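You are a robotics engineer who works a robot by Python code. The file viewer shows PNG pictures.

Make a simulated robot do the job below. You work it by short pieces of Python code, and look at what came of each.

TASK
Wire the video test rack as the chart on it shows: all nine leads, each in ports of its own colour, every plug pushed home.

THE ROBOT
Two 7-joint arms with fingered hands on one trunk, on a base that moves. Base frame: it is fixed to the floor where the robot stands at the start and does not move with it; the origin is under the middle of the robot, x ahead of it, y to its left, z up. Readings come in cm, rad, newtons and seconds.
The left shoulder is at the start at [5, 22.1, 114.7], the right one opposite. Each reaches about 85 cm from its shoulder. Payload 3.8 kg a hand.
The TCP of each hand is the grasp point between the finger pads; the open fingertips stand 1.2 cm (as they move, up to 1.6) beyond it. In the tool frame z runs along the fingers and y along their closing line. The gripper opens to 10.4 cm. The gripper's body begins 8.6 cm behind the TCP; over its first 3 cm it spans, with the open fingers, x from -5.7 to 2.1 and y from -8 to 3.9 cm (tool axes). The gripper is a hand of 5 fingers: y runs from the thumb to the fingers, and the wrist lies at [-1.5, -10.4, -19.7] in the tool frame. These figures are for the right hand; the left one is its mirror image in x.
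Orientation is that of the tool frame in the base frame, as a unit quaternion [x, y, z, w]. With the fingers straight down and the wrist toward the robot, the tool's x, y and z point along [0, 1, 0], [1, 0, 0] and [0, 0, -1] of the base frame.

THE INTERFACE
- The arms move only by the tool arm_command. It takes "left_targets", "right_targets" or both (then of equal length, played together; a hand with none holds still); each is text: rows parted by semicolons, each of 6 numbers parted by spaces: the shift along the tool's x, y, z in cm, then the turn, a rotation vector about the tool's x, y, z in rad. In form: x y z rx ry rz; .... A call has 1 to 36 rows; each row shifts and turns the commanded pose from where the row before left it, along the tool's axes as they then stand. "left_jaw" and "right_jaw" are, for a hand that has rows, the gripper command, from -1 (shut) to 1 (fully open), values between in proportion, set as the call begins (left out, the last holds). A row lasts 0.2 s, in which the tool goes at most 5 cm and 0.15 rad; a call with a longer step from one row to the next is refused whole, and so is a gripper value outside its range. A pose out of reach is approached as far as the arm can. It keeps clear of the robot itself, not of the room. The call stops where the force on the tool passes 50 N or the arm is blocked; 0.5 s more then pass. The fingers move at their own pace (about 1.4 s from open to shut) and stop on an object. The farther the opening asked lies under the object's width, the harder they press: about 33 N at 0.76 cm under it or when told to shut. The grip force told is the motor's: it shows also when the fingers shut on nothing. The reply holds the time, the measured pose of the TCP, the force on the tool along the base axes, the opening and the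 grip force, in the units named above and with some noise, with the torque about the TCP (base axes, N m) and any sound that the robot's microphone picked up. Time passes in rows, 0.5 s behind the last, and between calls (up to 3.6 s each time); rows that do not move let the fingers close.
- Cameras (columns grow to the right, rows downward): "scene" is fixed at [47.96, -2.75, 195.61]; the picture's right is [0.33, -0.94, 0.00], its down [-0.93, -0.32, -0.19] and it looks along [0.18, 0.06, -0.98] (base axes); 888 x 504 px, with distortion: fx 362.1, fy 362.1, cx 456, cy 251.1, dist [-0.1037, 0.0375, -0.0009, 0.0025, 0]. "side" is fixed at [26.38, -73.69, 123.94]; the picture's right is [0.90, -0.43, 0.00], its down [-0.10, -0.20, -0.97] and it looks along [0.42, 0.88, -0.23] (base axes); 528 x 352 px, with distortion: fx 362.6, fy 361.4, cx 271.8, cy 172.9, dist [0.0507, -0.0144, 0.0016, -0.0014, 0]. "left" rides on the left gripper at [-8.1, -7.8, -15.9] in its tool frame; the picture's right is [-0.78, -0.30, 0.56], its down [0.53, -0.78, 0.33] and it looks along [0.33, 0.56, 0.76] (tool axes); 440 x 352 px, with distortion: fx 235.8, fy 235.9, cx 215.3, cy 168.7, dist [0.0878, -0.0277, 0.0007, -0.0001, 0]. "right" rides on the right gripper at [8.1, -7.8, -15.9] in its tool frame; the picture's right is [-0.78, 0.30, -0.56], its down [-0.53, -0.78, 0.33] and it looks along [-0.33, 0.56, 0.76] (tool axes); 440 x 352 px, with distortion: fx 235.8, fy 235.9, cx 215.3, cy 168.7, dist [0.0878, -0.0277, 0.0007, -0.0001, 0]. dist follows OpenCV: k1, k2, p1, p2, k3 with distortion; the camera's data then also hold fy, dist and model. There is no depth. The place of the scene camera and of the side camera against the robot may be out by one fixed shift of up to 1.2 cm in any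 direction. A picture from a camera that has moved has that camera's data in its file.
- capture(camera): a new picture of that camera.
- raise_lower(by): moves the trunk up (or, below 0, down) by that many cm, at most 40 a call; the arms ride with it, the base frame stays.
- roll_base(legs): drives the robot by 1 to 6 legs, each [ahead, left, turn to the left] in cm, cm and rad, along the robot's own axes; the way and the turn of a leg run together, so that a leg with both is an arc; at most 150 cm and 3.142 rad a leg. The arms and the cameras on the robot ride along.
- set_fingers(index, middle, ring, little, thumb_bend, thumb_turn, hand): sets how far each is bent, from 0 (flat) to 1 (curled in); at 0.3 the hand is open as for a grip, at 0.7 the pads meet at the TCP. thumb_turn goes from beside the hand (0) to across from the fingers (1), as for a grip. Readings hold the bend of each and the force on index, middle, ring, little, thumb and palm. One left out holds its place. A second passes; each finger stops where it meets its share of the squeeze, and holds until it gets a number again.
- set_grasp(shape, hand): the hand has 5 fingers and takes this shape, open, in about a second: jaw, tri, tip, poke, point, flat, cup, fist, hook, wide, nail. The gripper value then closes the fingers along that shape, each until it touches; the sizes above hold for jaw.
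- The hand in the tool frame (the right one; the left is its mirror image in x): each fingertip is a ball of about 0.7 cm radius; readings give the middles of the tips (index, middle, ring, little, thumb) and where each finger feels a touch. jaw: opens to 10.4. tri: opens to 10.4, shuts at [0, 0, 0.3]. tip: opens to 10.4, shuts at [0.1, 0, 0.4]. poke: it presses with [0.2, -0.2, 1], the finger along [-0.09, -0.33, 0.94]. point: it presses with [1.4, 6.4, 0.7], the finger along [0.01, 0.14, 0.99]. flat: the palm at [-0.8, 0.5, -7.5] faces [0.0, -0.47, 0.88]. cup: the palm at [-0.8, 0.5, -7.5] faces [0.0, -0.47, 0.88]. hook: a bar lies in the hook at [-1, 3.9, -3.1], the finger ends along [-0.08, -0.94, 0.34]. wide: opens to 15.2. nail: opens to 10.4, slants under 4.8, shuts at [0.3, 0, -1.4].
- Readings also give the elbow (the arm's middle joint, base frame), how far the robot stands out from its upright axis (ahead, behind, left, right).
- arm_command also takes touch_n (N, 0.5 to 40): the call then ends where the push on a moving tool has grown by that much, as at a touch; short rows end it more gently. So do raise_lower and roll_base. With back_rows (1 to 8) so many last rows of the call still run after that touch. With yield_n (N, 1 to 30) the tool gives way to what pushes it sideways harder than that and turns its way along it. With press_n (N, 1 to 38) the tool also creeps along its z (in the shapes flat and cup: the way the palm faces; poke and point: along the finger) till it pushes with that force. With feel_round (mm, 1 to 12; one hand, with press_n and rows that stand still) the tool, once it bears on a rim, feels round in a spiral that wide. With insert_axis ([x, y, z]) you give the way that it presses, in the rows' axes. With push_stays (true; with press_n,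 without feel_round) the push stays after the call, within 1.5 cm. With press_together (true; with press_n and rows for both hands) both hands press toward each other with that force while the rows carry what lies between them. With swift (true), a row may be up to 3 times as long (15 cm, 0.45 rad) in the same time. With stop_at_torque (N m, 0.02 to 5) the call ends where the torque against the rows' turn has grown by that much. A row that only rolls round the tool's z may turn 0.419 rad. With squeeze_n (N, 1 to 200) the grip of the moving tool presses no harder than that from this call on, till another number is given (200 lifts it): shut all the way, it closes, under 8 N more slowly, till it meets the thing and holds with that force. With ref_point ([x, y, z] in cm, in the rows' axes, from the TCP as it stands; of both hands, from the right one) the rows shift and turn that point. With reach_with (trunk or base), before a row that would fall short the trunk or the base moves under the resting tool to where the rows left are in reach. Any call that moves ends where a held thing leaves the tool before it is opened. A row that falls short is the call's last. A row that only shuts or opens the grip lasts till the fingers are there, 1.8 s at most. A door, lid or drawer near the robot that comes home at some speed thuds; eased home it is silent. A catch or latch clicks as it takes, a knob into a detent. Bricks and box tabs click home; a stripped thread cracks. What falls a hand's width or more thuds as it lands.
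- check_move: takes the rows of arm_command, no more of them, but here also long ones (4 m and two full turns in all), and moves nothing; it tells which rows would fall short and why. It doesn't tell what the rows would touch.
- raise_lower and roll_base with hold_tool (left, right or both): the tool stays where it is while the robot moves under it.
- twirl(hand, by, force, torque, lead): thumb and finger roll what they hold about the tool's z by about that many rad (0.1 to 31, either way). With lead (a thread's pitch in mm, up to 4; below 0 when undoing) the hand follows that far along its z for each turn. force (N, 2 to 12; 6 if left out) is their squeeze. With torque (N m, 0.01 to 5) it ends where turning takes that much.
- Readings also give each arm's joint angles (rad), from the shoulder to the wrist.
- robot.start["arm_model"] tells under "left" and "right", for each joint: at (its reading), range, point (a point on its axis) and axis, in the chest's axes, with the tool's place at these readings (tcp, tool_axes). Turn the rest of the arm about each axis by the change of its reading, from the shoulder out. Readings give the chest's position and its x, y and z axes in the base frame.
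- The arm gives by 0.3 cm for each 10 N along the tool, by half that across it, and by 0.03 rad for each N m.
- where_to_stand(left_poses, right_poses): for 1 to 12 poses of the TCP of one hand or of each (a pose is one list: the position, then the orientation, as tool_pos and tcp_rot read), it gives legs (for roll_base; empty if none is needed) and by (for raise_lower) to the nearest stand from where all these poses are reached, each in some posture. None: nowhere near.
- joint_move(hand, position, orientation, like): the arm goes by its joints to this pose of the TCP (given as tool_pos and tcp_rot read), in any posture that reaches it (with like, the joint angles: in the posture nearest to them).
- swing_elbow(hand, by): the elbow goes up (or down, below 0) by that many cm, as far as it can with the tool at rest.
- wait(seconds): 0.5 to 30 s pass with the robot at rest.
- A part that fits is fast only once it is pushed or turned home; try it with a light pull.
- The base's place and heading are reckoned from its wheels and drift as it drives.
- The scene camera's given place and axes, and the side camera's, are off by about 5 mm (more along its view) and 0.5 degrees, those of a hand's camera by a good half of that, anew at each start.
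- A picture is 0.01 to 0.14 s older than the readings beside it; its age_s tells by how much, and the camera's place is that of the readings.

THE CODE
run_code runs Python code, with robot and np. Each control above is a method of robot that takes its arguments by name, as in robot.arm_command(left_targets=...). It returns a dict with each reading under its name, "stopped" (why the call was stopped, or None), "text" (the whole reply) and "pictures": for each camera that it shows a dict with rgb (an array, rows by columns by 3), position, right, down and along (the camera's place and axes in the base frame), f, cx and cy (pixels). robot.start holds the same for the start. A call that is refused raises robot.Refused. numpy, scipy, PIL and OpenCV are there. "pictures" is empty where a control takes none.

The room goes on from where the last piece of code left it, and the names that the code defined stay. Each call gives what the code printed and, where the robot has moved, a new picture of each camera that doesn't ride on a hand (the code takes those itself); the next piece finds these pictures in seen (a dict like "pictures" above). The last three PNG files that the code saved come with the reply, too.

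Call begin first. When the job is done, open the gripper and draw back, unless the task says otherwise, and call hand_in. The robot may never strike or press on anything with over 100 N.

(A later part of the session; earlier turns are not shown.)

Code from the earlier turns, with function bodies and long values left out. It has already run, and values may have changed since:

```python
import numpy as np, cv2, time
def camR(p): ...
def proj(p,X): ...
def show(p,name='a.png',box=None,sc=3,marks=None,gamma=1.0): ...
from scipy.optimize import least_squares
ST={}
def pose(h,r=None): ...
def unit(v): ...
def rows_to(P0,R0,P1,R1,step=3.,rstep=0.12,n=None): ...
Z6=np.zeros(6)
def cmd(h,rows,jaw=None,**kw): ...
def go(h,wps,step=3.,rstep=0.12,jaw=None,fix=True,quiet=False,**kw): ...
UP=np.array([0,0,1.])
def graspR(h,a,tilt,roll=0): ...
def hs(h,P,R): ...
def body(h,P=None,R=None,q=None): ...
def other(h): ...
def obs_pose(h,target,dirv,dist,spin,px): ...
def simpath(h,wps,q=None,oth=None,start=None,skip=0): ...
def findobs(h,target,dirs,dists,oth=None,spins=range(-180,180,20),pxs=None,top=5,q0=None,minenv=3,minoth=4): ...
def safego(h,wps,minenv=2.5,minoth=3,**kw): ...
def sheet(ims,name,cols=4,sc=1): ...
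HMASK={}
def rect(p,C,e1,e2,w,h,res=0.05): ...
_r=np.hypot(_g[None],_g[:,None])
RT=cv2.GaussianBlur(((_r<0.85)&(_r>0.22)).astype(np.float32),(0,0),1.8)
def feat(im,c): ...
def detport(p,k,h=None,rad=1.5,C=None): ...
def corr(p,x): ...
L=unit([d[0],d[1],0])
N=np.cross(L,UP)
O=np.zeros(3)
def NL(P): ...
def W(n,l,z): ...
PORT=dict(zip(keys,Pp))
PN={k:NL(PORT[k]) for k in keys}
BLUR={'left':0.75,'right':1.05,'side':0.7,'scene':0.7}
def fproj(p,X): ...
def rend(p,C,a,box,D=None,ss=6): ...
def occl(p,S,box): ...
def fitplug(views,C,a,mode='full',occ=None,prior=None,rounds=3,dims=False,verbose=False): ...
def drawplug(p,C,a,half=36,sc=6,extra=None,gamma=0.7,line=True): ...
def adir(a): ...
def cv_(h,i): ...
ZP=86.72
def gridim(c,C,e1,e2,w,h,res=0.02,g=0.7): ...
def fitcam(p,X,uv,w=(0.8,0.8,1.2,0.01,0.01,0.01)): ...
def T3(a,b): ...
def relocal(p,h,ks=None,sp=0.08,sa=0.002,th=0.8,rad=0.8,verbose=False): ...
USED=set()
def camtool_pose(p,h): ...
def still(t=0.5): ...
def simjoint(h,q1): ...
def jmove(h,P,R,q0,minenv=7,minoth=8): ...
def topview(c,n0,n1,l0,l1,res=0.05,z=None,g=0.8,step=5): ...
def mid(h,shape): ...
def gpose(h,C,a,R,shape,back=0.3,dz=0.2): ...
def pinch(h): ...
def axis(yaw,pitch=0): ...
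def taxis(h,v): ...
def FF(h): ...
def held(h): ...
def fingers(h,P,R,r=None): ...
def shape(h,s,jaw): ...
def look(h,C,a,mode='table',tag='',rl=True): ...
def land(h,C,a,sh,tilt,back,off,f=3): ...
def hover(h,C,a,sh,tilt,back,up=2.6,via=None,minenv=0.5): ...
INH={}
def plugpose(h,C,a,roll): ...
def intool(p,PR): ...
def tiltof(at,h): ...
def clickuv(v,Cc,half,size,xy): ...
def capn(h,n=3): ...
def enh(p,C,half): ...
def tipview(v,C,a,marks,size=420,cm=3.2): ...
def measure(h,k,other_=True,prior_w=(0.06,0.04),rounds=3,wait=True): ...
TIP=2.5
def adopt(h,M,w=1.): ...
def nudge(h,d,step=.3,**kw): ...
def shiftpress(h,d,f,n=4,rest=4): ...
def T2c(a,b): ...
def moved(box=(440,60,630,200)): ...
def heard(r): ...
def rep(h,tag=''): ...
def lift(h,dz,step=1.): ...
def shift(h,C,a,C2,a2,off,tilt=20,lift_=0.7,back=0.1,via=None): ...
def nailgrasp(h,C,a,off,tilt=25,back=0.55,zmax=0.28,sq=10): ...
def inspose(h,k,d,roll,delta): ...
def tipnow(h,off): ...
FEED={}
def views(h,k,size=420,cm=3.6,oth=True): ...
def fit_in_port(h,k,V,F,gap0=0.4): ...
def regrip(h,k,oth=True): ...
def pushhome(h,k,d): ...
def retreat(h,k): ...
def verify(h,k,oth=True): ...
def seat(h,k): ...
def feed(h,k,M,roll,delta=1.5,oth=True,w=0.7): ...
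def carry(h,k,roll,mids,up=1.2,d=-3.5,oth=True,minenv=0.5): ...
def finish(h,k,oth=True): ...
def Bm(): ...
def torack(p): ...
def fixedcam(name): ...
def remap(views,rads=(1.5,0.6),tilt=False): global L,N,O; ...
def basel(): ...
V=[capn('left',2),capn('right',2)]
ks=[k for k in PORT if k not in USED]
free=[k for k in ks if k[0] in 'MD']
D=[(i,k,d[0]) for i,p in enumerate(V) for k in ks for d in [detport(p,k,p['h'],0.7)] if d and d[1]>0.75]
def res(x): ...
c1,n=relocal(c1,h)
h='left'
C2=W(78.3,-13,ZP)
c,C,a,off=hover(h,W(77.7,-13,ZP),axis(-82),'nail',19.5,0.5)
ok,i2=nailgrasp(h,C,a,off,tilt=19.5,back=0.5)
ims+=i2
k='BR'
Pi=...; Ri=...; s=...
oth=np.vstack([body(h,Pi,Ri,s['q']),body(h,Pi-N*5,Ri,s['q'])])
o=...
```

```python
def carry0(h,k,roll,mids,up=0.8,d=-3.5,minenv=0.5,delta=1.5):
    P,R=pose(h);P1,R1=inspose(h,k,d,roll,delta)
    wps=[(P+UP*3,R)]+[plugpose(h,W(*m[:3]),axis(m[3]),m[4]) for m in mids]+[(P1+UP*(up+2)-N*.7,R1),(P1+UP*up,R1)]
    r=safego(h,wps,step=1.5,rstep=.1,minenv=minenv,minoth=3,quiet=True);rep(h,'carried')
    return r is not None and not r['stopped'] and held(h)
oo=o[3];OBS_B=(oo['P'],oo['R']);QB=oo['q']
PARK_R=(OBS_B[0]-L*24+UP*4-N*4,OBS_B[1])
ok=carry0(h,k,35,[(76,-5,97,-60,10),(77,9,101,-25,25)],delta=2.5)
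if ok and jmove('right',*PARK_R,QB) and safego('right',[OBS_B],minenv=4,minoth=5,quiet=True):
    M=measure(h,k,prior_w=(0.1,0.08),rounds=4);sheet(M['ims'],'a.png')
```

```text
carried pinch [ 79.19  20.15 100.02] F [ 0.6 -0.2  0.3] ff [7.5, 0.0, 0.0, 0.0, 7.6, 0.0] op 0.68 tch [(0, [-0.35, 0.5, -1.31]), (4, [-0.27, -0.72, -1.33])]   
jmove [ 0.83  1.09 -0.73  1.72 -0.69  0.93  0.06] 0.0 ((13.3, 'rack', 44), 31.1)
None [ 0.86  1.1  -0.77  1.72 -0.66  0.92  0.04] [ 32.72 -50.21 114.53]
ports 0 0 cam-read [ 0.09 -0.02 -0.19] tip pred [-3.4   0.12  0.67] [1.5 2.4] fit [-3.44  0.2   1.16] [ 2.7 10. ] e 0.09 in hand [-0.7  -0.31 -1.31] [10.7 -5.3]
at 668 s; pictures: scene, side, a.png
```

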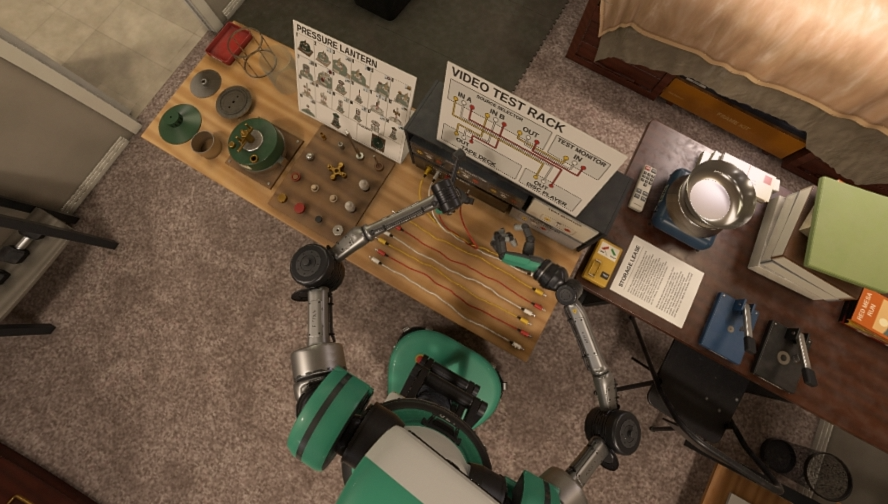

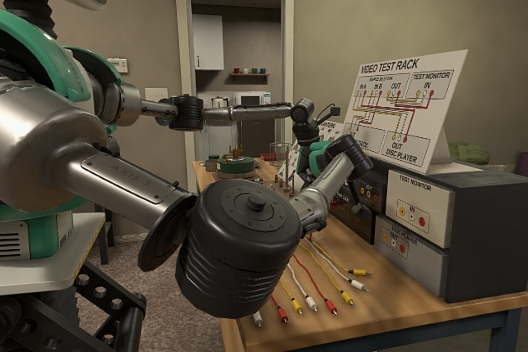

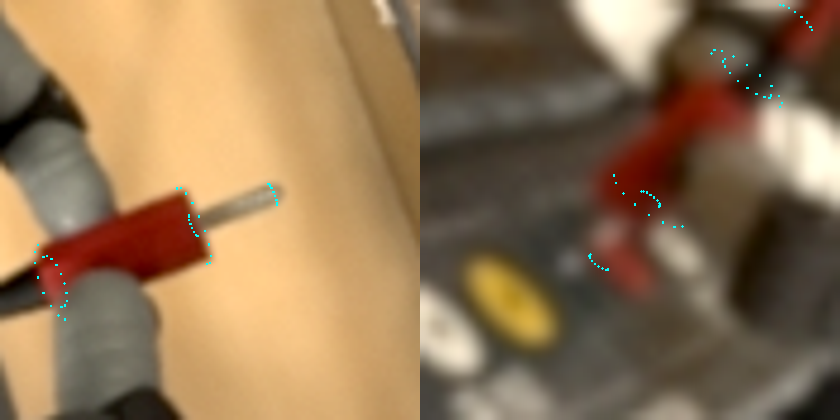

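```python
cL,cR=M['V']
pts=np.array([PORT[x] for x in PORT])
sheet([show(cL,None,sc=1.5,marks=fproj(cL,pts),gamma=.8),show(cR,None,sc=1.5,marks=fproj(cR,pts),gamma=.8)],'a.png')
for v in (cL,cR): print([(x,round(d[1],2),(NL(d[2])-PN[x]).round(2)) for x in PORT if x not in USED for d in [detport(v,x,v['h'],0.8)] if d])
print([(x,round(abs(unit(PORT[x]-cL['position'])@N),2)) for x in PORT])
```

```text
[]
[('AY', 0.58, array([-0.  , -0.39, -0.31]))]
[('AY', np.float64(0.16)), ('AW', np.float64(0.18)), ('AR', np.float64(0.19)), ('BY', np.float64(0.21)), ('BW', np.float64(0.22)), ('BR', np.float64(0.21)), ('OY', np.float64(0.19)), ('OW', np.float64(0.18)), ('OR', np.float64(0.17)), ('MY', np.float64(0.12)), ('MW', np.float64(0.12)), ('MR', np.float64(0.11)), ('TY', np.float64(0.14)), ('TW', np.float64(0.14)), ('TR', np.float64(0.15)), ('DY', np.float64(0.12)), ('DW', np.float64(0.11)), ('DR', np.float64(0.11))]
at 668 s; pictures: a.png
```

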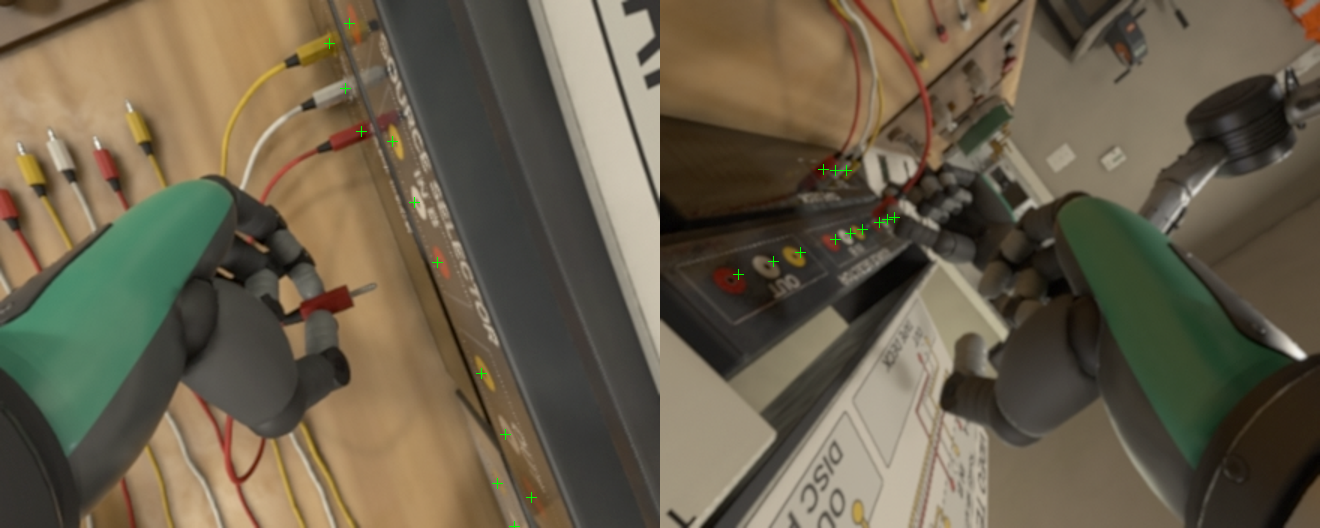

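```python
print(ST['robot x, y, heading'],ST['chest position'],ST['chest axes'])
lib15 = r'''
def detport(p,k,h=None,rad=1.5,C=None,graze=0.14):
    C=PORT[k] if C is None else C
    cc=camR(p)@(C-p['position'])
    if cc[2]<3 or np.hypot(cc[0],cc[1])/cc[2]>1.3: return None
    g=abs(unit(C-p['position'])@N)
    if g<graze or g*1.7*p['f']/np.linalg.norm(cc)<3.0: return None
    im=rect(p,C,-L,-UP,rad+1.1,rad+1.1)
    T=RT
    if g<0.5:   # blur the template along the foreshortened way
        d=unit((C-p['position'])-N*((C-p['position'])@N));d2=np.array([-(d@L),-d[2]]);s0=BLUR.get(h,0.8)*np.linalg.norm(cc)/p['f']/0.05
        xx,yy=np.meshgrid(np.arange(-20,21),np.arange(-20,21));u=xx*d2[0]+yy*d2[1];v=-xx*d2[1]+yy*d2[0]
        K=np.exp(-.5*(u/(s0/g))**2-.5*(v/s0)**2).astype(np.float32);K/=K.sum()
        T=cv2.filter2D(((_r<0.85)&(_r>0.22)).astype(np.float32),-1,K,borderType=cv2.BORDER_CONSTANT)
    m=cv2.matchTemplate(feat(im,k[1]),T,cv2.TM_CCOEFF_NORMED)
    j,i=np.unravel_index(m.argmax(),m.shape)
    if not(0<i<m.shape[1]-1 and 0<j<m.shape[0]-1): return None
    di=0.5*(m[j,i-1]-m[j,i+1])/(m[j,i-1]-2*m[j,i]+m[j,i+1]);dj=0.5*(m[j-1,i]-m[j+1,i])/(m[j-1,i]-2*m[j,i]+m[j+1,i])
    X=C-L*(i+di-(m.shape[1]-1)/2)*.05-UP*(j+dj-(m.shape[0]-1)/2)*.05
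    ring=proj(p,[X+0.95*(np.cos(t)*L+np.sin(t)*UP) for t in np.arange(8)*np.pi/4])
    H,Wd=p['rgb'].shape[:2]
    if ring.min()<1 or ring[:,0].max()>Wd-2 or ring[:,1].max()>H-2: return None
    if h in HMASK and HMASK[h][ring[:,1].astype(int),ring[:,0].astype(int)].any(): return None
    return proj(p,X),float(m[j,i]),X
def relocal(p,h,ks=None,sp=0.1,sa=0.0025,th=0.8,rad=1.7,verbose=False):
    p0=p;n=0
    for rad_ in (rad,0.7):
        D=[(k,detport(p,k,h,rad_)) for k in (ks or [k for k in PORT if k not in USED])];D=[(k,d) for k,d in D if d and d[1]>th]
        if not D: return p,n
        X=np.array([PORT[k] for k,d in D]);uv=np.array([d[0] for k,d in D])
        def res(x): return np.r_[(fproj(corr(p0,x),X)-uv).ravel()/0.12,x[:3]/sp,x[3:]/sa]
        s=least_squares(res,np.zeros(6),loss='soft_l1',x_scale=[.1]*3+[.002]*3);p=corr(p0,s.x);n=len(D)
    if verbose: print('reloc',h,[k for k,d in D],NL(p['position'])-NL(p0['position']),np.degrees(s.x[3:]),'rms %.2f'%(s.fun[:-6].std()*.12))
    return p,n
'''
open('/workdir/lib15.py','w').write(lib15); exec(lib15)
for hh in ('left','right'):
    v=capn(hh);v2,n=relocal(v,hh,verbose=True,sp=0.3,sa=0.006)
    print([(x,round(d[1],2),(NL(d[2])-PN[x]).round(2)) for x in PORT if x not in USED for d in [detport(v,x,hh,1.7)] if d])
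```

```text
[16.5, -6.11, -0.169] [15.51, -5.84, 123.55] [[0.984, -0.1676, -0.0601], [0.1679, 0.9858, 0.0], [0.0592, -0.0101, 0.9982]]
reloc left ['BY', 'BW', 'BR', 'OY', 'OW'] [-0.18  0.1   0.14] [0.07 0.02 0.08] rms 0.13
[('BY', 0.96, array([-0.  , -0.26,  0.74])), ('BW', 0.96, array([-0.  , -0.09,  0.71])), ('BR', 0.98, array([-0.  ,  0.05,  0.67])), ('OY', 0.98, array([-0.  ,  0.28,  0.67])), ('OW', 0.94, array([0.  , 0.45, 0.64]))]
reloc right ['BY', 'BW', 'BR', 'OY', 'OW', 'OR'] [-0.26  0.29  0.01] [-0.24 -0.17 -0.05] rms 0.16
[('BY', 0.99, array([-0.  , -1.47,  0.19])), ('BW', 0.97, array([-0.  , -1.34,  0.16])), ('BR', 0.99, array([-0.  , -1.19,  0.17])), ('OY', 0.98, array([-0.  , -1.01,  0.17])), ('OW', 0.88, array([-0.  , -0.91,  0.1 ])), ('OR', 0.97, array([-0.  , -0.81,  0.14]))]
at 668 s; pictures: none, as the robot has not moved
```

```python
O=O+N*0.15-L*0.15
for x in PORT: PORT[x]=W(*PN[x])
nudge(h,[-1.5,0,0.6],step=.5)
M=measure(h,k,prior_w=(0.1,0.1),rounds=4);sheet(M['ims'],'a.png')
```

```text
ports 6 6 cam-read [-0.09  0.09 -0.03] tip pred [-5.07  0.2   1.36] [1.7 1.9] fit [-5.07  0.17  1.17] [1.3 1.8] e 0.09 in hand [-0.59 -0.15 -1.02] [18.  -2.2]
at 669 s; pictures: scene, side, a.png
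```

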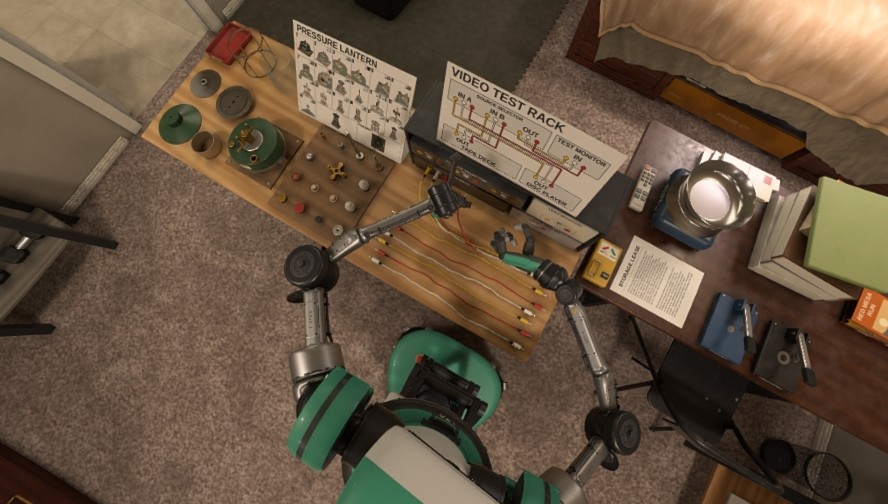

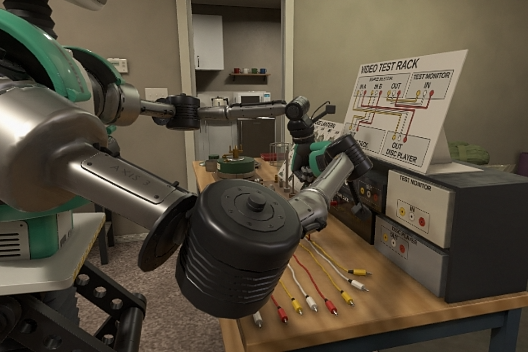

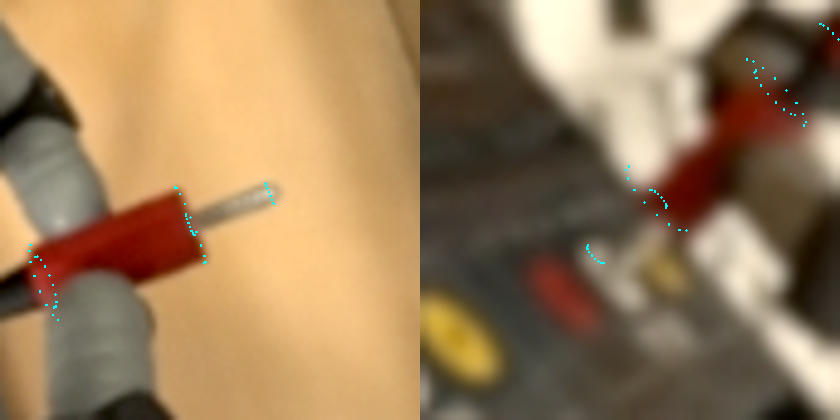

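```python
src=open('/workdir/lib4.py').read()
i0=src.index('def fitplug');i1=src.index('def drawplug');f=src[i0:i1]
f=f.replace("""            I=p['rgb'][box[1]:box[3],box[0]:box[2]][m].astype(float)
            I=np.c_[I.mean(1)*.7,(I[:,0]-I[:,1])*1.2,((I[:,0]+I[:,1])/2-I[:,2])*1.2]
            pre.append((p,box,m,I))""","""            tr=lambda I: np.c_[I.mean(1)*.7,(I[:,0]-I[:,1])*1.2,((I[:,0]+I[:,1])/2-I[:,2])*1.2]
            I=tr(p['rgb'][box[1]:box[3],box[0]:box[2]][m].astype(float))
            G=tr(p['bg'][box[1]:box[3],box[0]:box[2]][m].astype(float)) if 'bg' in p else None
            pre.append((p,box,m,I,G))""")
f=f.replace("""            for p,box,m,I in pre:
                A=rend(p,c,aa,box,d)[0][m];w=np.linalg.solve(A.T@A+1e-2*np.eye(A.shape[1]),A.T@I)
                r=(I-A@w)/10;""","""            for p,box,m,I,G in pre:
                A=rend(p,c,aa,box,d)[0][m]
                if G is None: w=np.linalg.solve(A.T@A+1e-2*np.eye(A.shape[1]),A.T@I);E=I-A@w
                else:
                    E=np.zeros_like(I)
                    for ch in range(3):
                        Ac=np.c_[A[:,:7],A[:,6]*G[:,ch]/30];y=I[:,ch]-A[:,6]*G[:,ch]
                        E[:,ch]=y-Ac@np.linalg.solve(Ac.T@Ac+1e-2*np.eye(8),Ac.T@y)
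                r=E/10;""")
lib16=f+r'''
def measure(h,k,other_=True,prior_w=(0.06,0.04),rounds=3,wait=True,bg=None):
    if wait: still()
    c=capn(h);c,n=relocal(c,h);P,R=camtool_pose(c,h);F=fingers(h,P,R);V=[c];n2=0
    if other_:
        c2=capn(other(h),4);c2,n2=relocal(c2,other(h));V.append(c2)
        if bg is not None: c2['bg']=bg
    C=P+R@INH[h][0];a=R@INH[h][1]
    def prior(cc,aa): return np.r_[(cc-C)/prior_w[0]*0.3,(aa-a)/prior_w[1]*0.3]
    C1,a1,e=fitplug(V,C,a,occ=[F]*len(V),prior=prior,rounds=rounds)
    pk=PN[k] if k else 0
    t0=NL(C+a*TIP)-pk;t1=NL(C1+a1*TIP)-pk
    print('ports',n,n2,'cam-read',NL(P)-NL(pose(h)[0]),'tip pred',t0,adir(a).round(1),'fit',t1,adir(a1).round(1),'e %.2f'%e,'in hand',R.T@(C1-P),tiltof(R.T@a1,h).round(1))
    ims=[tipview(v,C1,a1,[PORT[k]] if k else []) for v in V]
    if bg is not None:
        v=dict(V[1]);v['rgb']=np.clip(128+V[1]['rgb'].astype(float)-bg,0,255).astype(np.uint8);ims.append(tipview(v,C1,a1,[]))
    return dict(P=P,R=R,C=C1,a=a1,C0=C,a0=a,V=V,ims=ims,t=t1,t0=t0)
def measure_bg(h,k,up=4,**kw):
    nudge(h,[-0.5,0,up],step=1.2);still();bg=capn(other(h),4)['rgb']
    nudge(h,[0.5,0,-up],step=1.2)
    return measure(h,k,bg=bg,prior_w=(0.1,0.1),rounds=4,**kw)
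'''
open('/workdir/lib16.py','w').write(lib16); exec(lib16)
M=measure_bg(h,k);sheet(M['ims'],'a.png')
```

```text
ports 6 6 cam-read [ 0.02 -0.01 -0.08] tip pred [-5.07  0.22  1.34] [1.6 1.9] fit [-5.05  0.26  1.56] [1.7 3.8] e 0.06 in hand [-0.71 -0.3  -1.29] [16.1 -3. ]
at 673 s; pictures: scene, side, a.png
```

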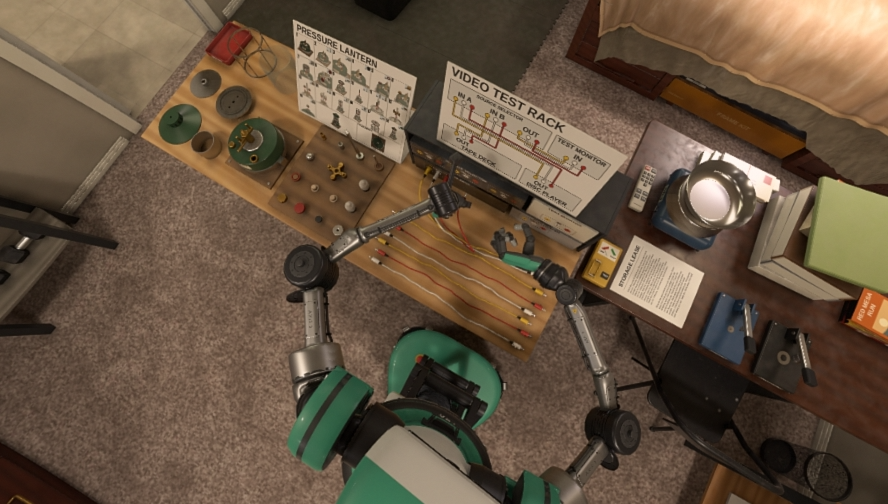

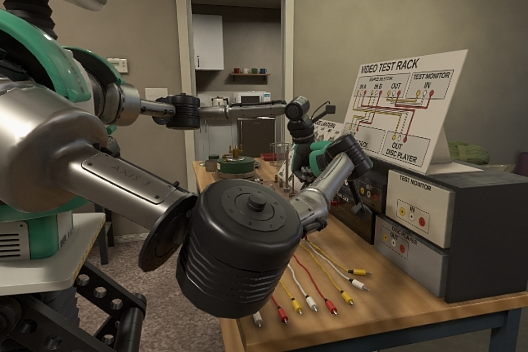

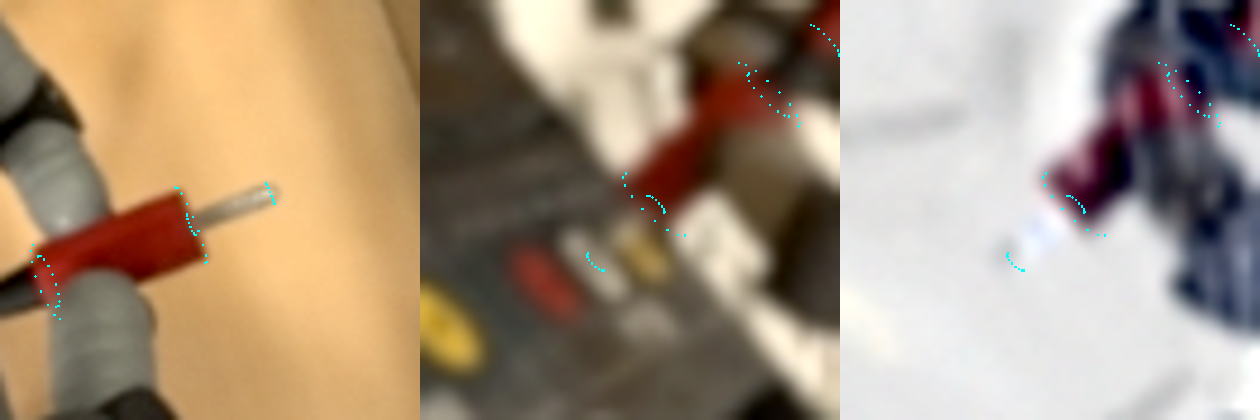

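```python
lib17 = r'''
def camclear(h,k,roll,delta,d=0.95):
    P,R=inspose(h,k,d,roll,delta);b=NL(hs(h,P,R)[38,:3])
    zc=b[2]-1.2
    wall=(86.45+(b[1]+8.6)*0.012+0.265*max(0,zc-108.7)) if zc>108.5 else 85.7
    if b[1]>35.5 or b[1]<-11: wall=99 if zc>108.6 else 85.7
    return round(wall-b[0]-1.25,2),b
def feed(h,k,M,roll,delta=1.5,oth=True,w=0.8):
    adopt(h,M,w);off=M['P']-pose(h)[0];bg=M['V'][1].get('bg') if len(M['V'])>1 else None
    while camclear(h,k,roll,delta)[0]<0.35 and delta<6: delta+=0.5
    print('delta',delta,camclear(h,k,roll,delta))
    P1,R1=inspose(h,k,-1.9,roll,delta);P=pose(h)[0];P1=P1-off
    Pm=P1+N*((P-P1)@N)
    r=go(h,[(Pm,R1),(P1,R1)],step=0.6,rstep=.05,touch_n=4,quiet=True,fix=False)
    if r['stopped']: rep(h,'blocked');return False,[]
    M=measure(h,k,other_=oth,bg=bg);ims=M['ims']
    if np.linalg.norm(M['t']-M['t0'])>0.3: print('fit and prediction differ');return False,ims
    C,a=adopt(h,M,0.5);t=NL(C+a*TIP)-PN[k];off=M['P']-pose(h)[0]
    R=pose(h)[1];d1=N*(-0.5-t[0])-L*t[1]-UP*t[2]
    rows=rows_to(np.zeros(3),R,d1,R,0.3)+[Z6]+rows_to(np.zeros(3),R,N*1.45,R,0.1)
    r=cmd(h,rows,touch_n=3.5);tp=tipnow(h,off)-PN[k];rep(h,'fed %s'%tp)
    FEED.update(off=off,tp=tp,a=a)
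    if tp[0]<0.17: return False,ims
    return seat(h,k),ims
def seat(h,k):
    # bring the pinch onto the port's axis while pressing
    a=pose(h)[1]@INH[h][1];lat=(a-N*(a@N))*2.2;R=pose(h)[1]
    for i in range(3):
        rows=(rows_to(np.zeros(3),R,lat*0.8,R,n=3)+[Z6]*3) if i==0 else [Z6]*6
        r=cmd(h,rows,press_n=8,insert_axis=taxis(h,N));tp=tipnow(h,FEED['off'])-PN[k]
        if tp[0]>0.85: break
    rep(h,'seat %s'%tp);FEED['tp']=tp
    return tp[0]>0.7
'''
open('/workdir/lib17.py','w').write(lib17); exec(lib17)
ok,ims=feed(h,k,M,35,w=0.9);print(ok)
ims+=views(h,k)
sheet(ims,'a.png',5,0.6)
```

```text
delta 1.5 (np.float64(0.47), array([ 87.32,  23.54, 118.21]))
ports 0 6 cam-read [0.03 0.06 0.04] tip pred [-1.96  0.04  0.14] [0.8 1.5] fit [-1.97  0.03  0.05] [0.9 2.8] e 0.07 in hand [-0.66 -0.22 -1.15] [15.1 -3.5]
fed [ 0.4   0.1  -0.07] pinch [83.01 19.97 99.01] F [-2.1 -0.7  0.9] ff [8.0, 0.0, 0.1, 0.0, 8.3, 0.0] op 0.68 tch [(0, [-0.25, 0.49, -1.29]), (4, [-0.25, -0.68, -1.43])]  STOP stopped in row 18 (left hand): the force on the tool changed by as much as  
seat [ 0.8   0.04 -0.01] pinch [83.37 20.   99.06] F [-6.8  0.8  0.6] ff [8.2, 0.1, 0.0, 0.0, 8.8, 0.0] op 0.68 tch [(0, [-0.42, 0.56, -1.34]), (4, [-0.18, -0.68, -1.49])]   
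True
at 684 s; pictures: scene, side, a.png
```

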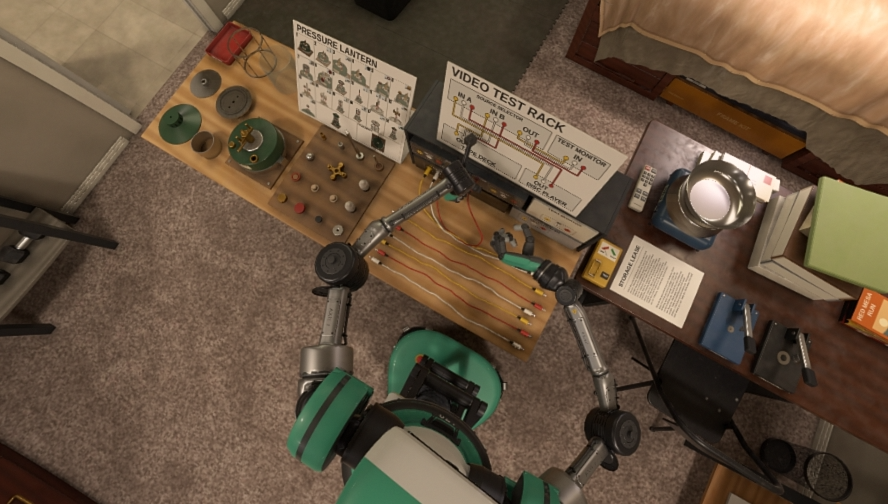

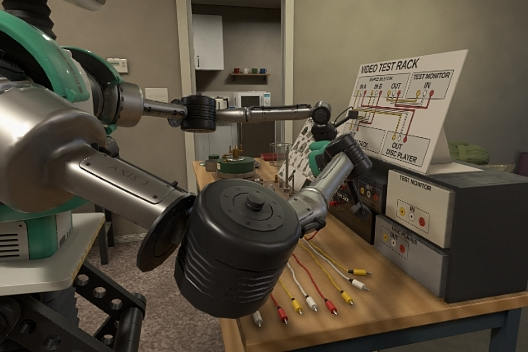

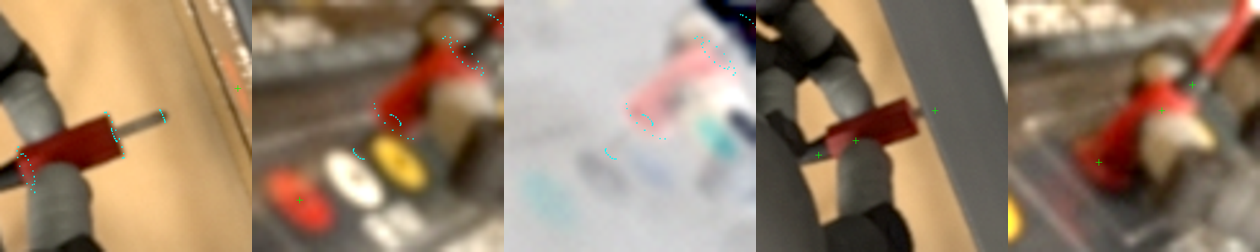

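```python
ims=finish(h,k);sheet(ims,'a.png',4,0.7);print(moved())
```

```text
BR gap 0.60 [0.7 3.6] e 0.10
ports 0 to sleeve [-0.1  -0.13  0.2 ]
shut pinch [81.92 19.85 99.15] F [-2.2  0.8 -0. ] ff [9.5, 0.0, 0.0, 0.1, 7.6, 0.0] op 0.02 tch [(0, [-0.37, 0.16, -1.26]), (4, [-0.3, -0.48, -1.28])]   
press14 pinch [82.1  19.8  99.17] F [-10.1   1.6  -0.2] ff [24.0, 0.1, 0.0, 0.2, 8.6, 0.0] op 0.01 tch [(0, [-0.94, 0.04, -0.76]), (4, [-0.52, -0.45, -1.18])]   
press19 pinch [82.54 19.9  99.14] F [-12.3   1.9  -0.1] ff [27.6, 0.0, 0.1, 0.0, 8.8, 0.0] op 0.01 tch [(0, [-0.86, 0.06, -0.82]), (4, [-0.54, -0.5, -1.21])]   HEARD snap
SNAP
BR gap 0.02 [0.5 3.2] e 0.17
((0.016838162486351393, 0.0101111175873001), 0.864803155263265)
at 700 s; pictures: scene, side, a.png
```

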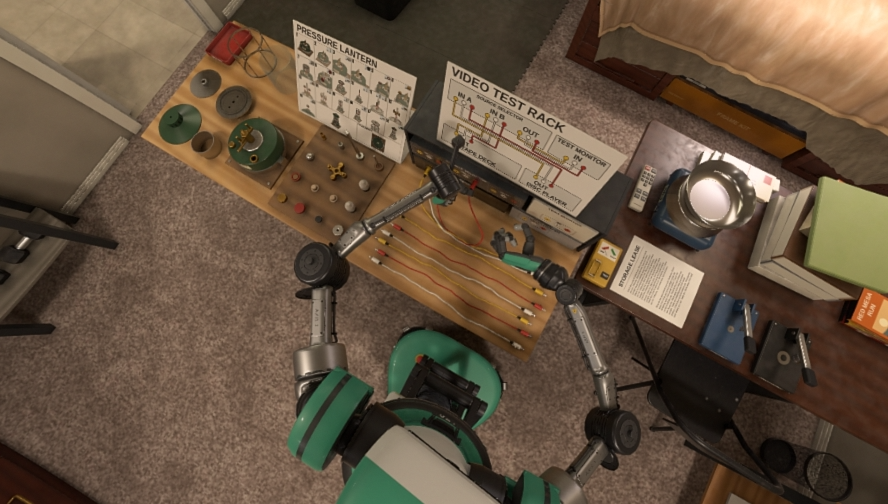

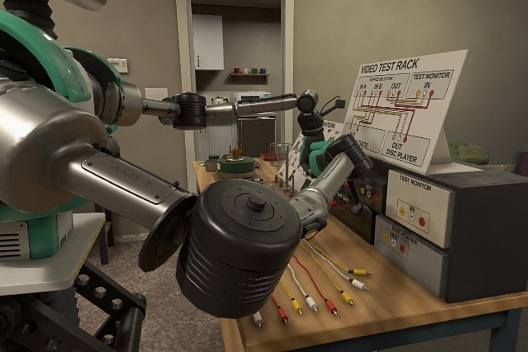

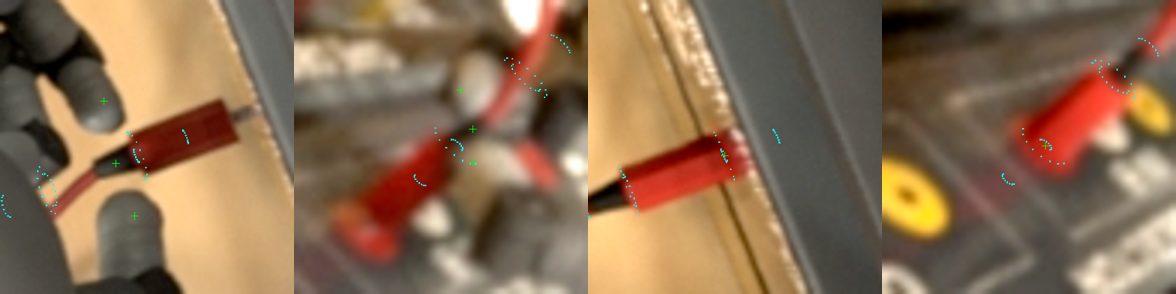

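```python
lib18 = r'''
def regrip(h,k,oth=True):
    USED.add(k)
    nudge(h,[-0.08,0,0]);cmd(h,[Z6]*3,jaw=-0.66,squeeze_n=200)
    P,R=pose(h);pc=NL(P+FEED['off']+R@pinch(h))
    r=nudge(h,[PN[k][0]-0.5-2.42-0.75-pc[0],0,0],step=0.3,touch_n=4);still()
    c=capn(h);c,n=relocal(c,h)
    if n<2: c=dict(c);c['position']=c['position']+FEED['off']*0.7
    V=[c]
    if oth: V.append(relocal(capn(other(h)),other(h))[0])
    P,R=camtool_pose(c,h)
    C1,a1,gap=fit_in_port(h,k,V,fingers(h,P,R),0.5)
    u=unit(-R[:,2]-N*(-R[:,2]@N))
    ft=np.array(ST[h+'_fingertips'])[[0,4]]@R.T+P;tgt=C1-a1*1.85-u*0.1
    d=NL(tgt)-NL(ft.mean(0));print('ports',n,'to sleeve',d)
    return d,gap,[tipview(v,C1-a1*2.5,a1,list(ft)+[tgt],cm=3.6) for v in V]
def away(h,n=74,z=106):
    P,R=pose(h);p=NL(P)
    return safego(h,[(W(p[0]-3,p[1],max(p[2]+2.5,min(z,p[2]+6))),R),(W(n,p[1],z),R)],quiet=True,minenv=0.3,step=2)
'''
open('/workdir/lib18.py','w').write(lib18); exec(lib18)
safego('right',[PARK_R],quiet=True)
away(h)
safego(h,[(W(70,0,103),graspR(h,axis(-75),22,0)),(W(72,-2,98),graspR(h,axis(-75),22,0))],quiet=True);still()
c1=capn(h);c1,n=relocal(c1,h)
sheet([topview(c1,62,86,-19,8,0.045),topview(fixedcam('scene'),62,86,5,32,0.045)],'a.png')
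```

```text
at 710 s; pictures: scene, side, a.png
```

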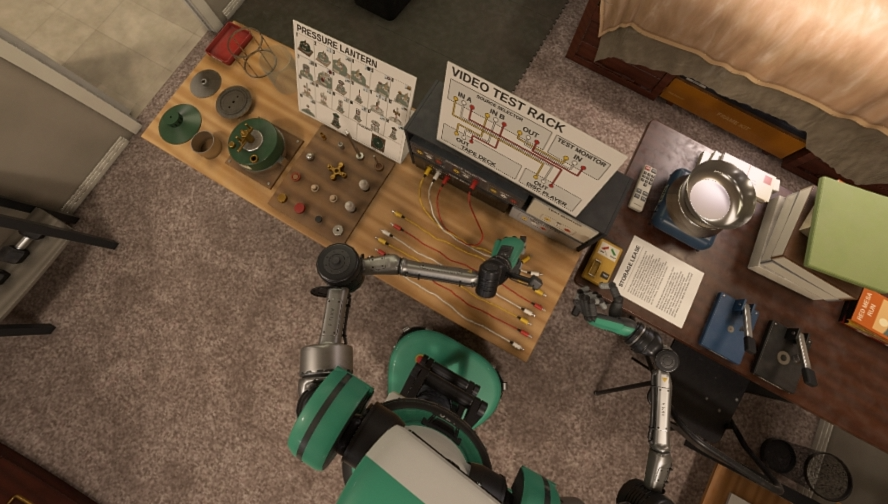

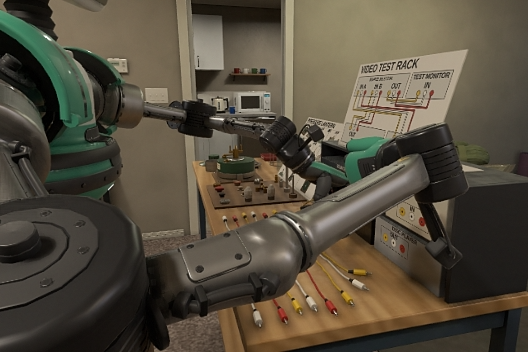

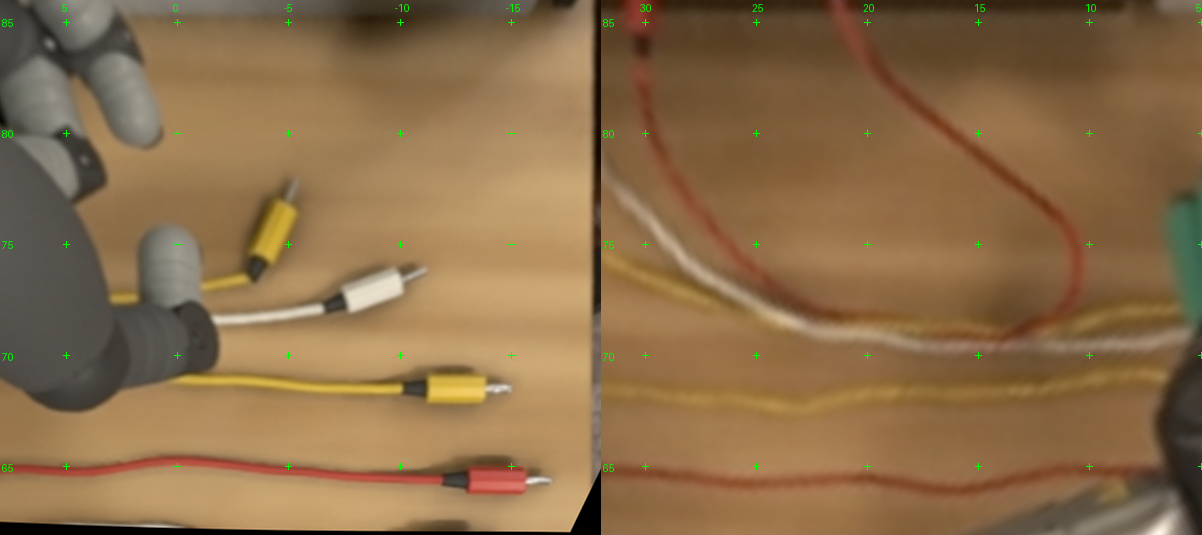

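```python
def doshift(h,C,yaw,C2,yaw2,via=None,tilt=20):
    shape(h,'tip',-0.64)
    o=hover(h,W(*C,ZP),axis(yaw),'tip',tilt,0.1,via=via)
    if o is None: return False,[]
    c,C1,a,off=o;im=drawplug(c,C1,a,42,5)
    if np.linalg.norm(C1-W(*C,ZP))>1.2: print('far from guess');return False,[im]
    return shift(h,C1,a,W(*C2,ZP),axis(yaw2),off,tilt=tilt),[im]
def dopick(h,C,yaw,tilt=25,back=0.55,via=None):
    shape(h,'nail',-0.6)
    o=hover(h,W(*C,ZP),axis(yaw),'nail',tilt,back,via=via)
    if o is None: return False,[]
    c,C1,a,off=o;im=drawplug(c,C1,a,42,5)
    if np.linalg.norm(C1-W(*C,ZP))>1.2: print('far from guess');return False,[im]
    ok,i2=nailgrasp(h,C1,a,off,tilt=tilt,back=back);return ok,[im]+i2
ok,ims=doshift(h,(75.6,-4.4),-24,(79,-1.5),-55)
if ok:
    ok,i2=doshift(h,(72.9,-8.8),-68,(75,-10),-80);ims+=i2
if ok:
    ok,i2=dopick(h,(75,-10),-80,tilt=23);ims+=i2
print(ok);sheet(ims,'a.png',4,0.7)
```

```text
NOT GOING left {'e': 0.0, 'm': 0.25, 'env': (3.4, 'table', 43), 'oth': 1.7, 'q': array([ 1.09,  0.02, -1.31,  1.21,  0.28, -1.76,  2.31])}
False
Traceback (most recent call last):
  File "code87", line 21, in <module>
    print(ok);sheet(ims,'a.png',4,0.7)
              ~~~~~^^^^^^^^^^^^^^^^^^^
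  File "code14", line 24, in sheet
    w,h=ims[0].size;w=int(w*sc);h=int(h*sc)
        ~~~^^^
IndexError: list index out of range
at 713 s; pictures: scene, side
```

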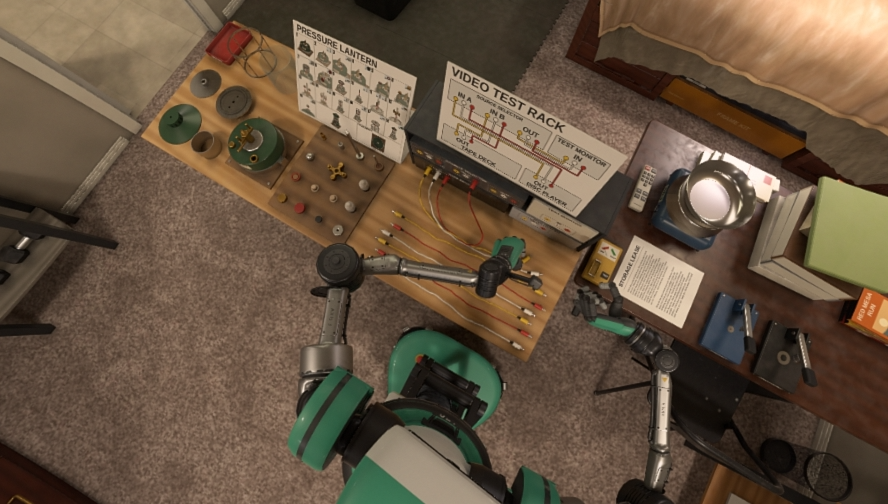

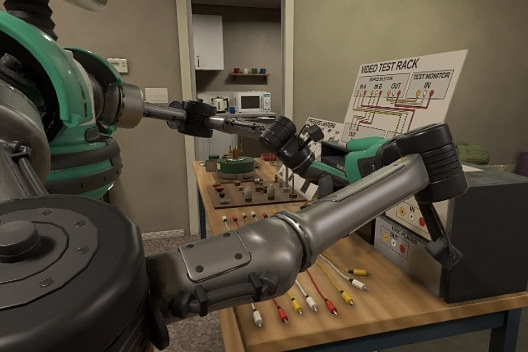

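```python
PARK_R=(PARK_R[0]-L*10+N*3,PARK_R[1]);safego('right',[PARK_R],quiet=True);print(NL(ST['right_elbow']))
ok,ims=doshift(h,(75.6,-4.4),-24,(79,-1.5),-55)
if ok:
    ok,i2=doshift(h,(72.9,-8.8),-68,(75,-10),-80);ims+=i2
if ok:
    ok,i2=dopick(h,(75,-10),-80,tilt=23);ims+=i2
print(ok)
if ims: sheet(ims,'a.png',4,0.7)
```

```text
[ 33.11 -49.52 114.85]
hover ports 3 cam-read [ 0.14 -0.    0.06] plug [75.51 -4.19 86.72] [-25.24   0.  ] e 0.237
landed pinch [75.27 -4.41 86.93] F [-0.2  0.   1.9] ff [0.1, 0.1, 0.1, 0.0, 2.6, 0.1] op 1.84 tch [(4, [0.5, -1.91, 1.16])]   
moved pinch [78.86 -1.67 87.03] F [-0.5 -0.6  0.9] ff [3.5, 0.1, 0.0, 0.0, 3.7, 0.0] op 0.38 tch [(0, [0.0, 0.27, 0.57]), (4, [0.02, -0.82, 0.6])]   
hover ports 4 cam-read [ 0.16 -0.19  0.04] plug [72.98 -8.61 86.72] [-84.34   0.  ] e 0.197
landed pinch [72.78 -8.23 86.95] F [-0.1  0.2  1.8] ff [0.1, 0.0, 0.0, 0.0, 5.2, 0.0] op 2.08 tch [(4, [0.57, -1.8, 1.14])]   
moved pinch [74.97 -9.83 87.13] F [0.3 1.  0.8] ff [3.3, 0.1, 0.0, 0.0, 4.1, 0.1] op 0.7 tch [(0, [-0.1, 0.6, 0.46]), (4, [0.04, -0.72, 0.55])]   
hover ports 2 cam-read [ 0.01 -0.14  0.1 ] plug [74.88 -9.89 86.72] [-75.98   0.  ] e 0.180
landed pinch [74.82 -9.18 86.82] F [0.3 0.1 1.1] ff [1.3, 1.2, 0.0, 0.1, 2.3, 0.0] op 2.1 tch [(0, [0.31, 2.09, -0.77]), (1, [1.19, -0.05, -2.46]), (4, [0.3, -2.03, -0.88])]   
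held ports 2 cam-read [ 0.15 -0.09  0.07] plug [74.91 -9.89 86.72] [-78.65   0.  ] e 0.213
in hand [-0.76 -0.19 -1.12] [20.9 -2.3] pinch [-0.4  -0.15 -1.48]
lifted pinch [74.67 -9.38 89.15] F [-0.1  0.1  0.3] ff [8.3, 0.0, 0.0, 0.1, 8.0, 0.0] op 0.72 tch [(0, [-0.33, 0.56, -1.3]), (4, [-0.15, -0.8, -1.38])]   
True
at 758 s; pictures: scene, side, a.png
```

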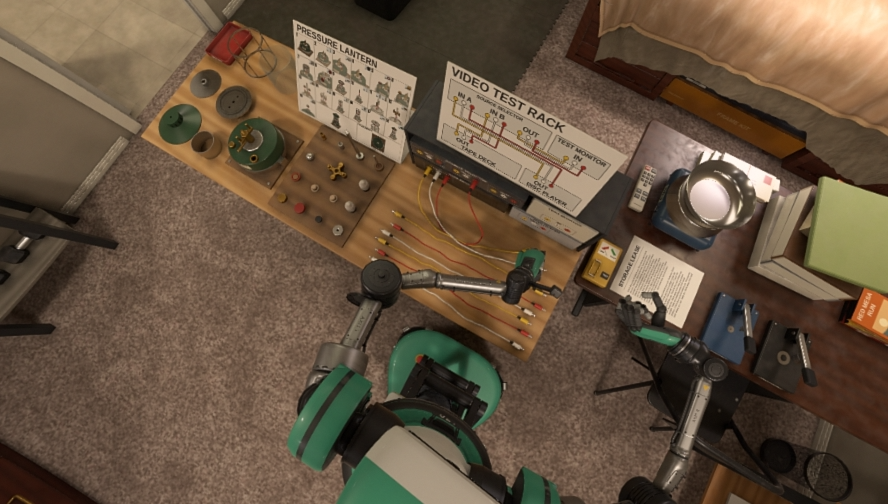

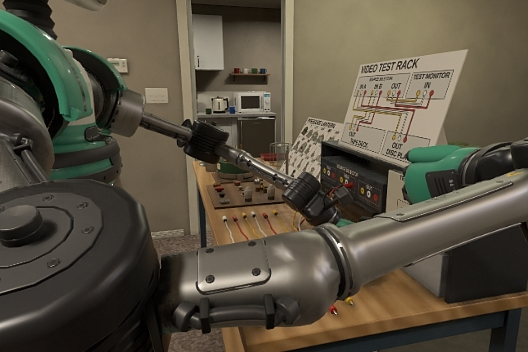

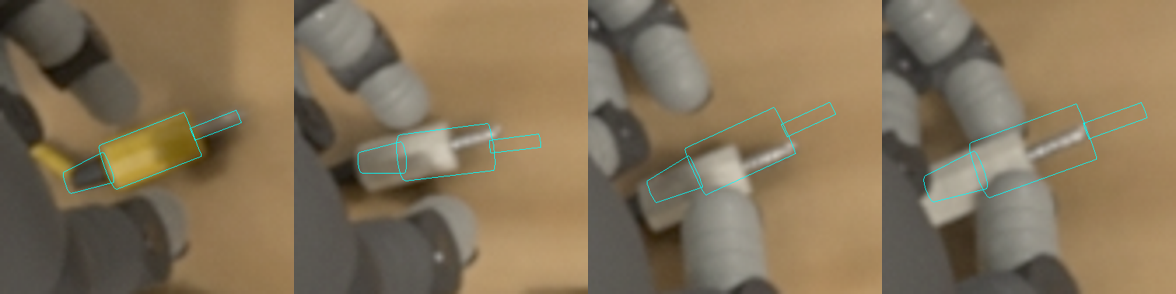

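```python
lib19 = r'''
def coarse(c,C,a,col,occ=None,rad=2.2,dyaw=45,z=None):
    res=0.06;C=np.array(C,float);w=rad+2.8
    v=dict(c);m=np.ones(c['rgb'].shape[:2],np.uint8)*255
    if occ is not None: m[occl(c,occ,(0,0,m.shape[1],m.shape[0]))]=0
    elif c.get('h') in HMASK: m[HMASK[c['h']]>0]=0
    im=rect(c,C,N,L,w,w,res).astype(np.float32);v['rgb']=m;ok=(rect(v,C,N,L,w,w,res)>200).astype(np.float32)
    S=im.sum(2)+20;tab=np.median(im[ok>0],0)
    f={'R':(im[...,0]-im[...,1])/S,'Y':(im[...,1]-im[...,2])/S,'W':im[...,2]/tab[2]}[col]
    f0=np.median(f[ok>0]);f=np.clip((f-f0)/{'R':0.2,'Y':0.15,'W':0.6}[col],0,1)
    dark=np.clip((0.75-S/tab.sum())/0.3,0,1)*(1-f if col!='W' else 1)
    g=np.arange(-45,46)*res;xx,yy=np.meshgrid(g,g);y0=adir(a)[0];best=(-9,)
    for yaw in np.arange(y0-dyaw,y0+dyaw+1,5):
        t=np.radians(yaw);s=xx*np.cos(t)+yy*np.sin(t);r=np.abs(-xx*np.sin(t)+yy*np.cos(t))
        body=((np.abs(s)<1.15)&(r<0.55)).astype(np.float32);ring=((np.abs(s)<1.7)&(r<1.15)&~((np.abs(s)<1.35)&(r<0.78))&~((s>0)&(r<.3))).astype(np.float32)
        rel=((s<-1.35)&(s>-2.25)&(r<0.25)).astype(np.float32)
        cc=lambda A,T: cv2.matchTemplate(A.astype(np.float32),T,cv2.TM_CCORR)
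        sc=cc(f*ok,body)/(cc(ok,body)+0.15*body.sum())-0.7*cc(f*ok,ring)/(cc(ok,ring)+0.15*ring.sum())+0.3*cc(dark*ok,rel)/(cc(ok,rel)+0.3*rel.sum())
        j,i=np.unravel_index(sc.argmax(),sc.shape)
        if sc[j,i]>best[0]: best=(float(sc[j,i]),yaw,(i-(sc.shape[1]-1)/2)*res,(j-(sc.shape[0]-1)/2)*res)
    return C+N*best[2]+L*best[3],axis(best[1]),best[0]
COL=['W']
def hover(h,C,a,sh,tilt,back,up=2.6,via=None,minenv=0.5):
    for it in range(2):
        Rg=graspR(h,a,tilt);G=gpose(h,C,a,Rg,sh,back)
        wps=([via] if via and it==0 else [])+[(G+UP*up-Rg[:,1]*0.4*up-a*0.3,Rg)]
        if not safego(h,wps,minenv=minenv,quiet=True): return None
        still();c=capn(h,2);c,n=relocal(c,h);Pc,Rc=camtool_pose(c,h);F=fingers(h,Pc,Rc)
        C0,a0,sc=coarse(c,C,a,COL[0],F)
        C1,a1,e=fitplug([c],C0,a0,'table',occ=[F]);dC=np.linalg.norm(C1-C);da=np.degrees(np.arccos(min(1,a1@a)))
        print('hover ports',n,'score %.2f'%sc,'plug',NL(C1),'yaw %.0f'%adir(a1)[0],'e %.2f'%e,'moved %.1f'%dC)
        if sc<0.55 or np.linalg.norm(C1-C0)>0.45: print('unsure');LAST['im']=drawplug(c,C1,a1,50,4);return None
        C,a=C1,a1
        if dC<0.7 and da<12: break
    return c,C1,a1,(pose(h)[0]-Pc)*np.array([.6,.6,0])
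LAST={}
def doshift(h,col,C,yaw,C2,yaw2,via=None,tilt=20):
    COL[0]=col;shape(h,'tip',-0.64)
    o=hover(h,W(*C,ZP),axis(yaw),'tip',tilt,0.1,via=via)
    if o is None: return False,[LAST.pop('im')] if 'im' in LAST else []
    c,C1,a,off=o;im=drawplug(c,C1,a,42,5)
    return shift(h,C1,a,W(*C2,ZP),axis(yaw2),off,tilt=tilt),[im]
def dopick(h,col,C,yaw,tilt=25,back=0.55,via=None):
    COL[0]=col;shape(h,'nail',-0.6)
    o=hover(h,W(*C,ZP),axis(yaw),'nail',tilt,back,via=via)
    if o is None: return False,[LAST.pop('im')] if 'im' in LAST else []
    c,C1,a,off=o;im=drawplug(c,C1,a,42,5)
    ok,i2=nailgrasp(h,C1,a,off,tilt=tilt,back=back);return ok,[im]+i2
def putdown(h,dz=2.7):
    P,R=pose(h);go(h,[(P-UP*dz,R)],step=.4,touch_n=2,fix=False,quiet=True)
    cmd(h,[Z6]*4,jaw=-0.58,squeeze_n=200);lift(h,2.5)
'''
open('/workdir/lib19.py','w').write(lib19); exec(lib19)
putdown(h)
ok,ims=dopick(h,'W',(74.4,-8.7),-78,tilt=23)
print(ok)
if ims: sheet(ims,'a.png',4,0.7)
```

```text
STOPPED left stopped in row 7 (left hand): the force on the tool changed by as much as was asked; the commanded pose now lies on the row's line, as far along as the tool got
hover ports 2 score 1.06 plug [74.17 -8.63 86.72] yaw -74 e 0.08 moved 0.2
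landed pinch [73.96 -8.06 86.79] F [-0.1  0.3  1.2] ff [1.5, 0.0, 0.0, 0.0, 1.4, 0.0] op 2.05 tch [(0, [0.32, 2.08, -0.83]), (4, [0.14, -2.14, -0.8])]   
held ports 2 cam-read [ 0.13 -0.06  0.05] plug [74.06 -8.59 86.72] [-75.5   0. ] e 0.117
in hand [-0.63 -0.21 -1.18] [21.4 -1.8] pinch [-0.38 -0.2  -1.57]
lifted pinch [73.84 -7.95 89.25] F [-0.   0.1  0. ] ff [7.8, 0.0, 0.0, 0.0, 7.6, 0.0] op 0.71 tch [(0, [-0.36, 0.52, -1.38]), (4, [-0.29, -0.75, -1.43])]   
True
at 775 s; pictures: scene, side, a.png
```

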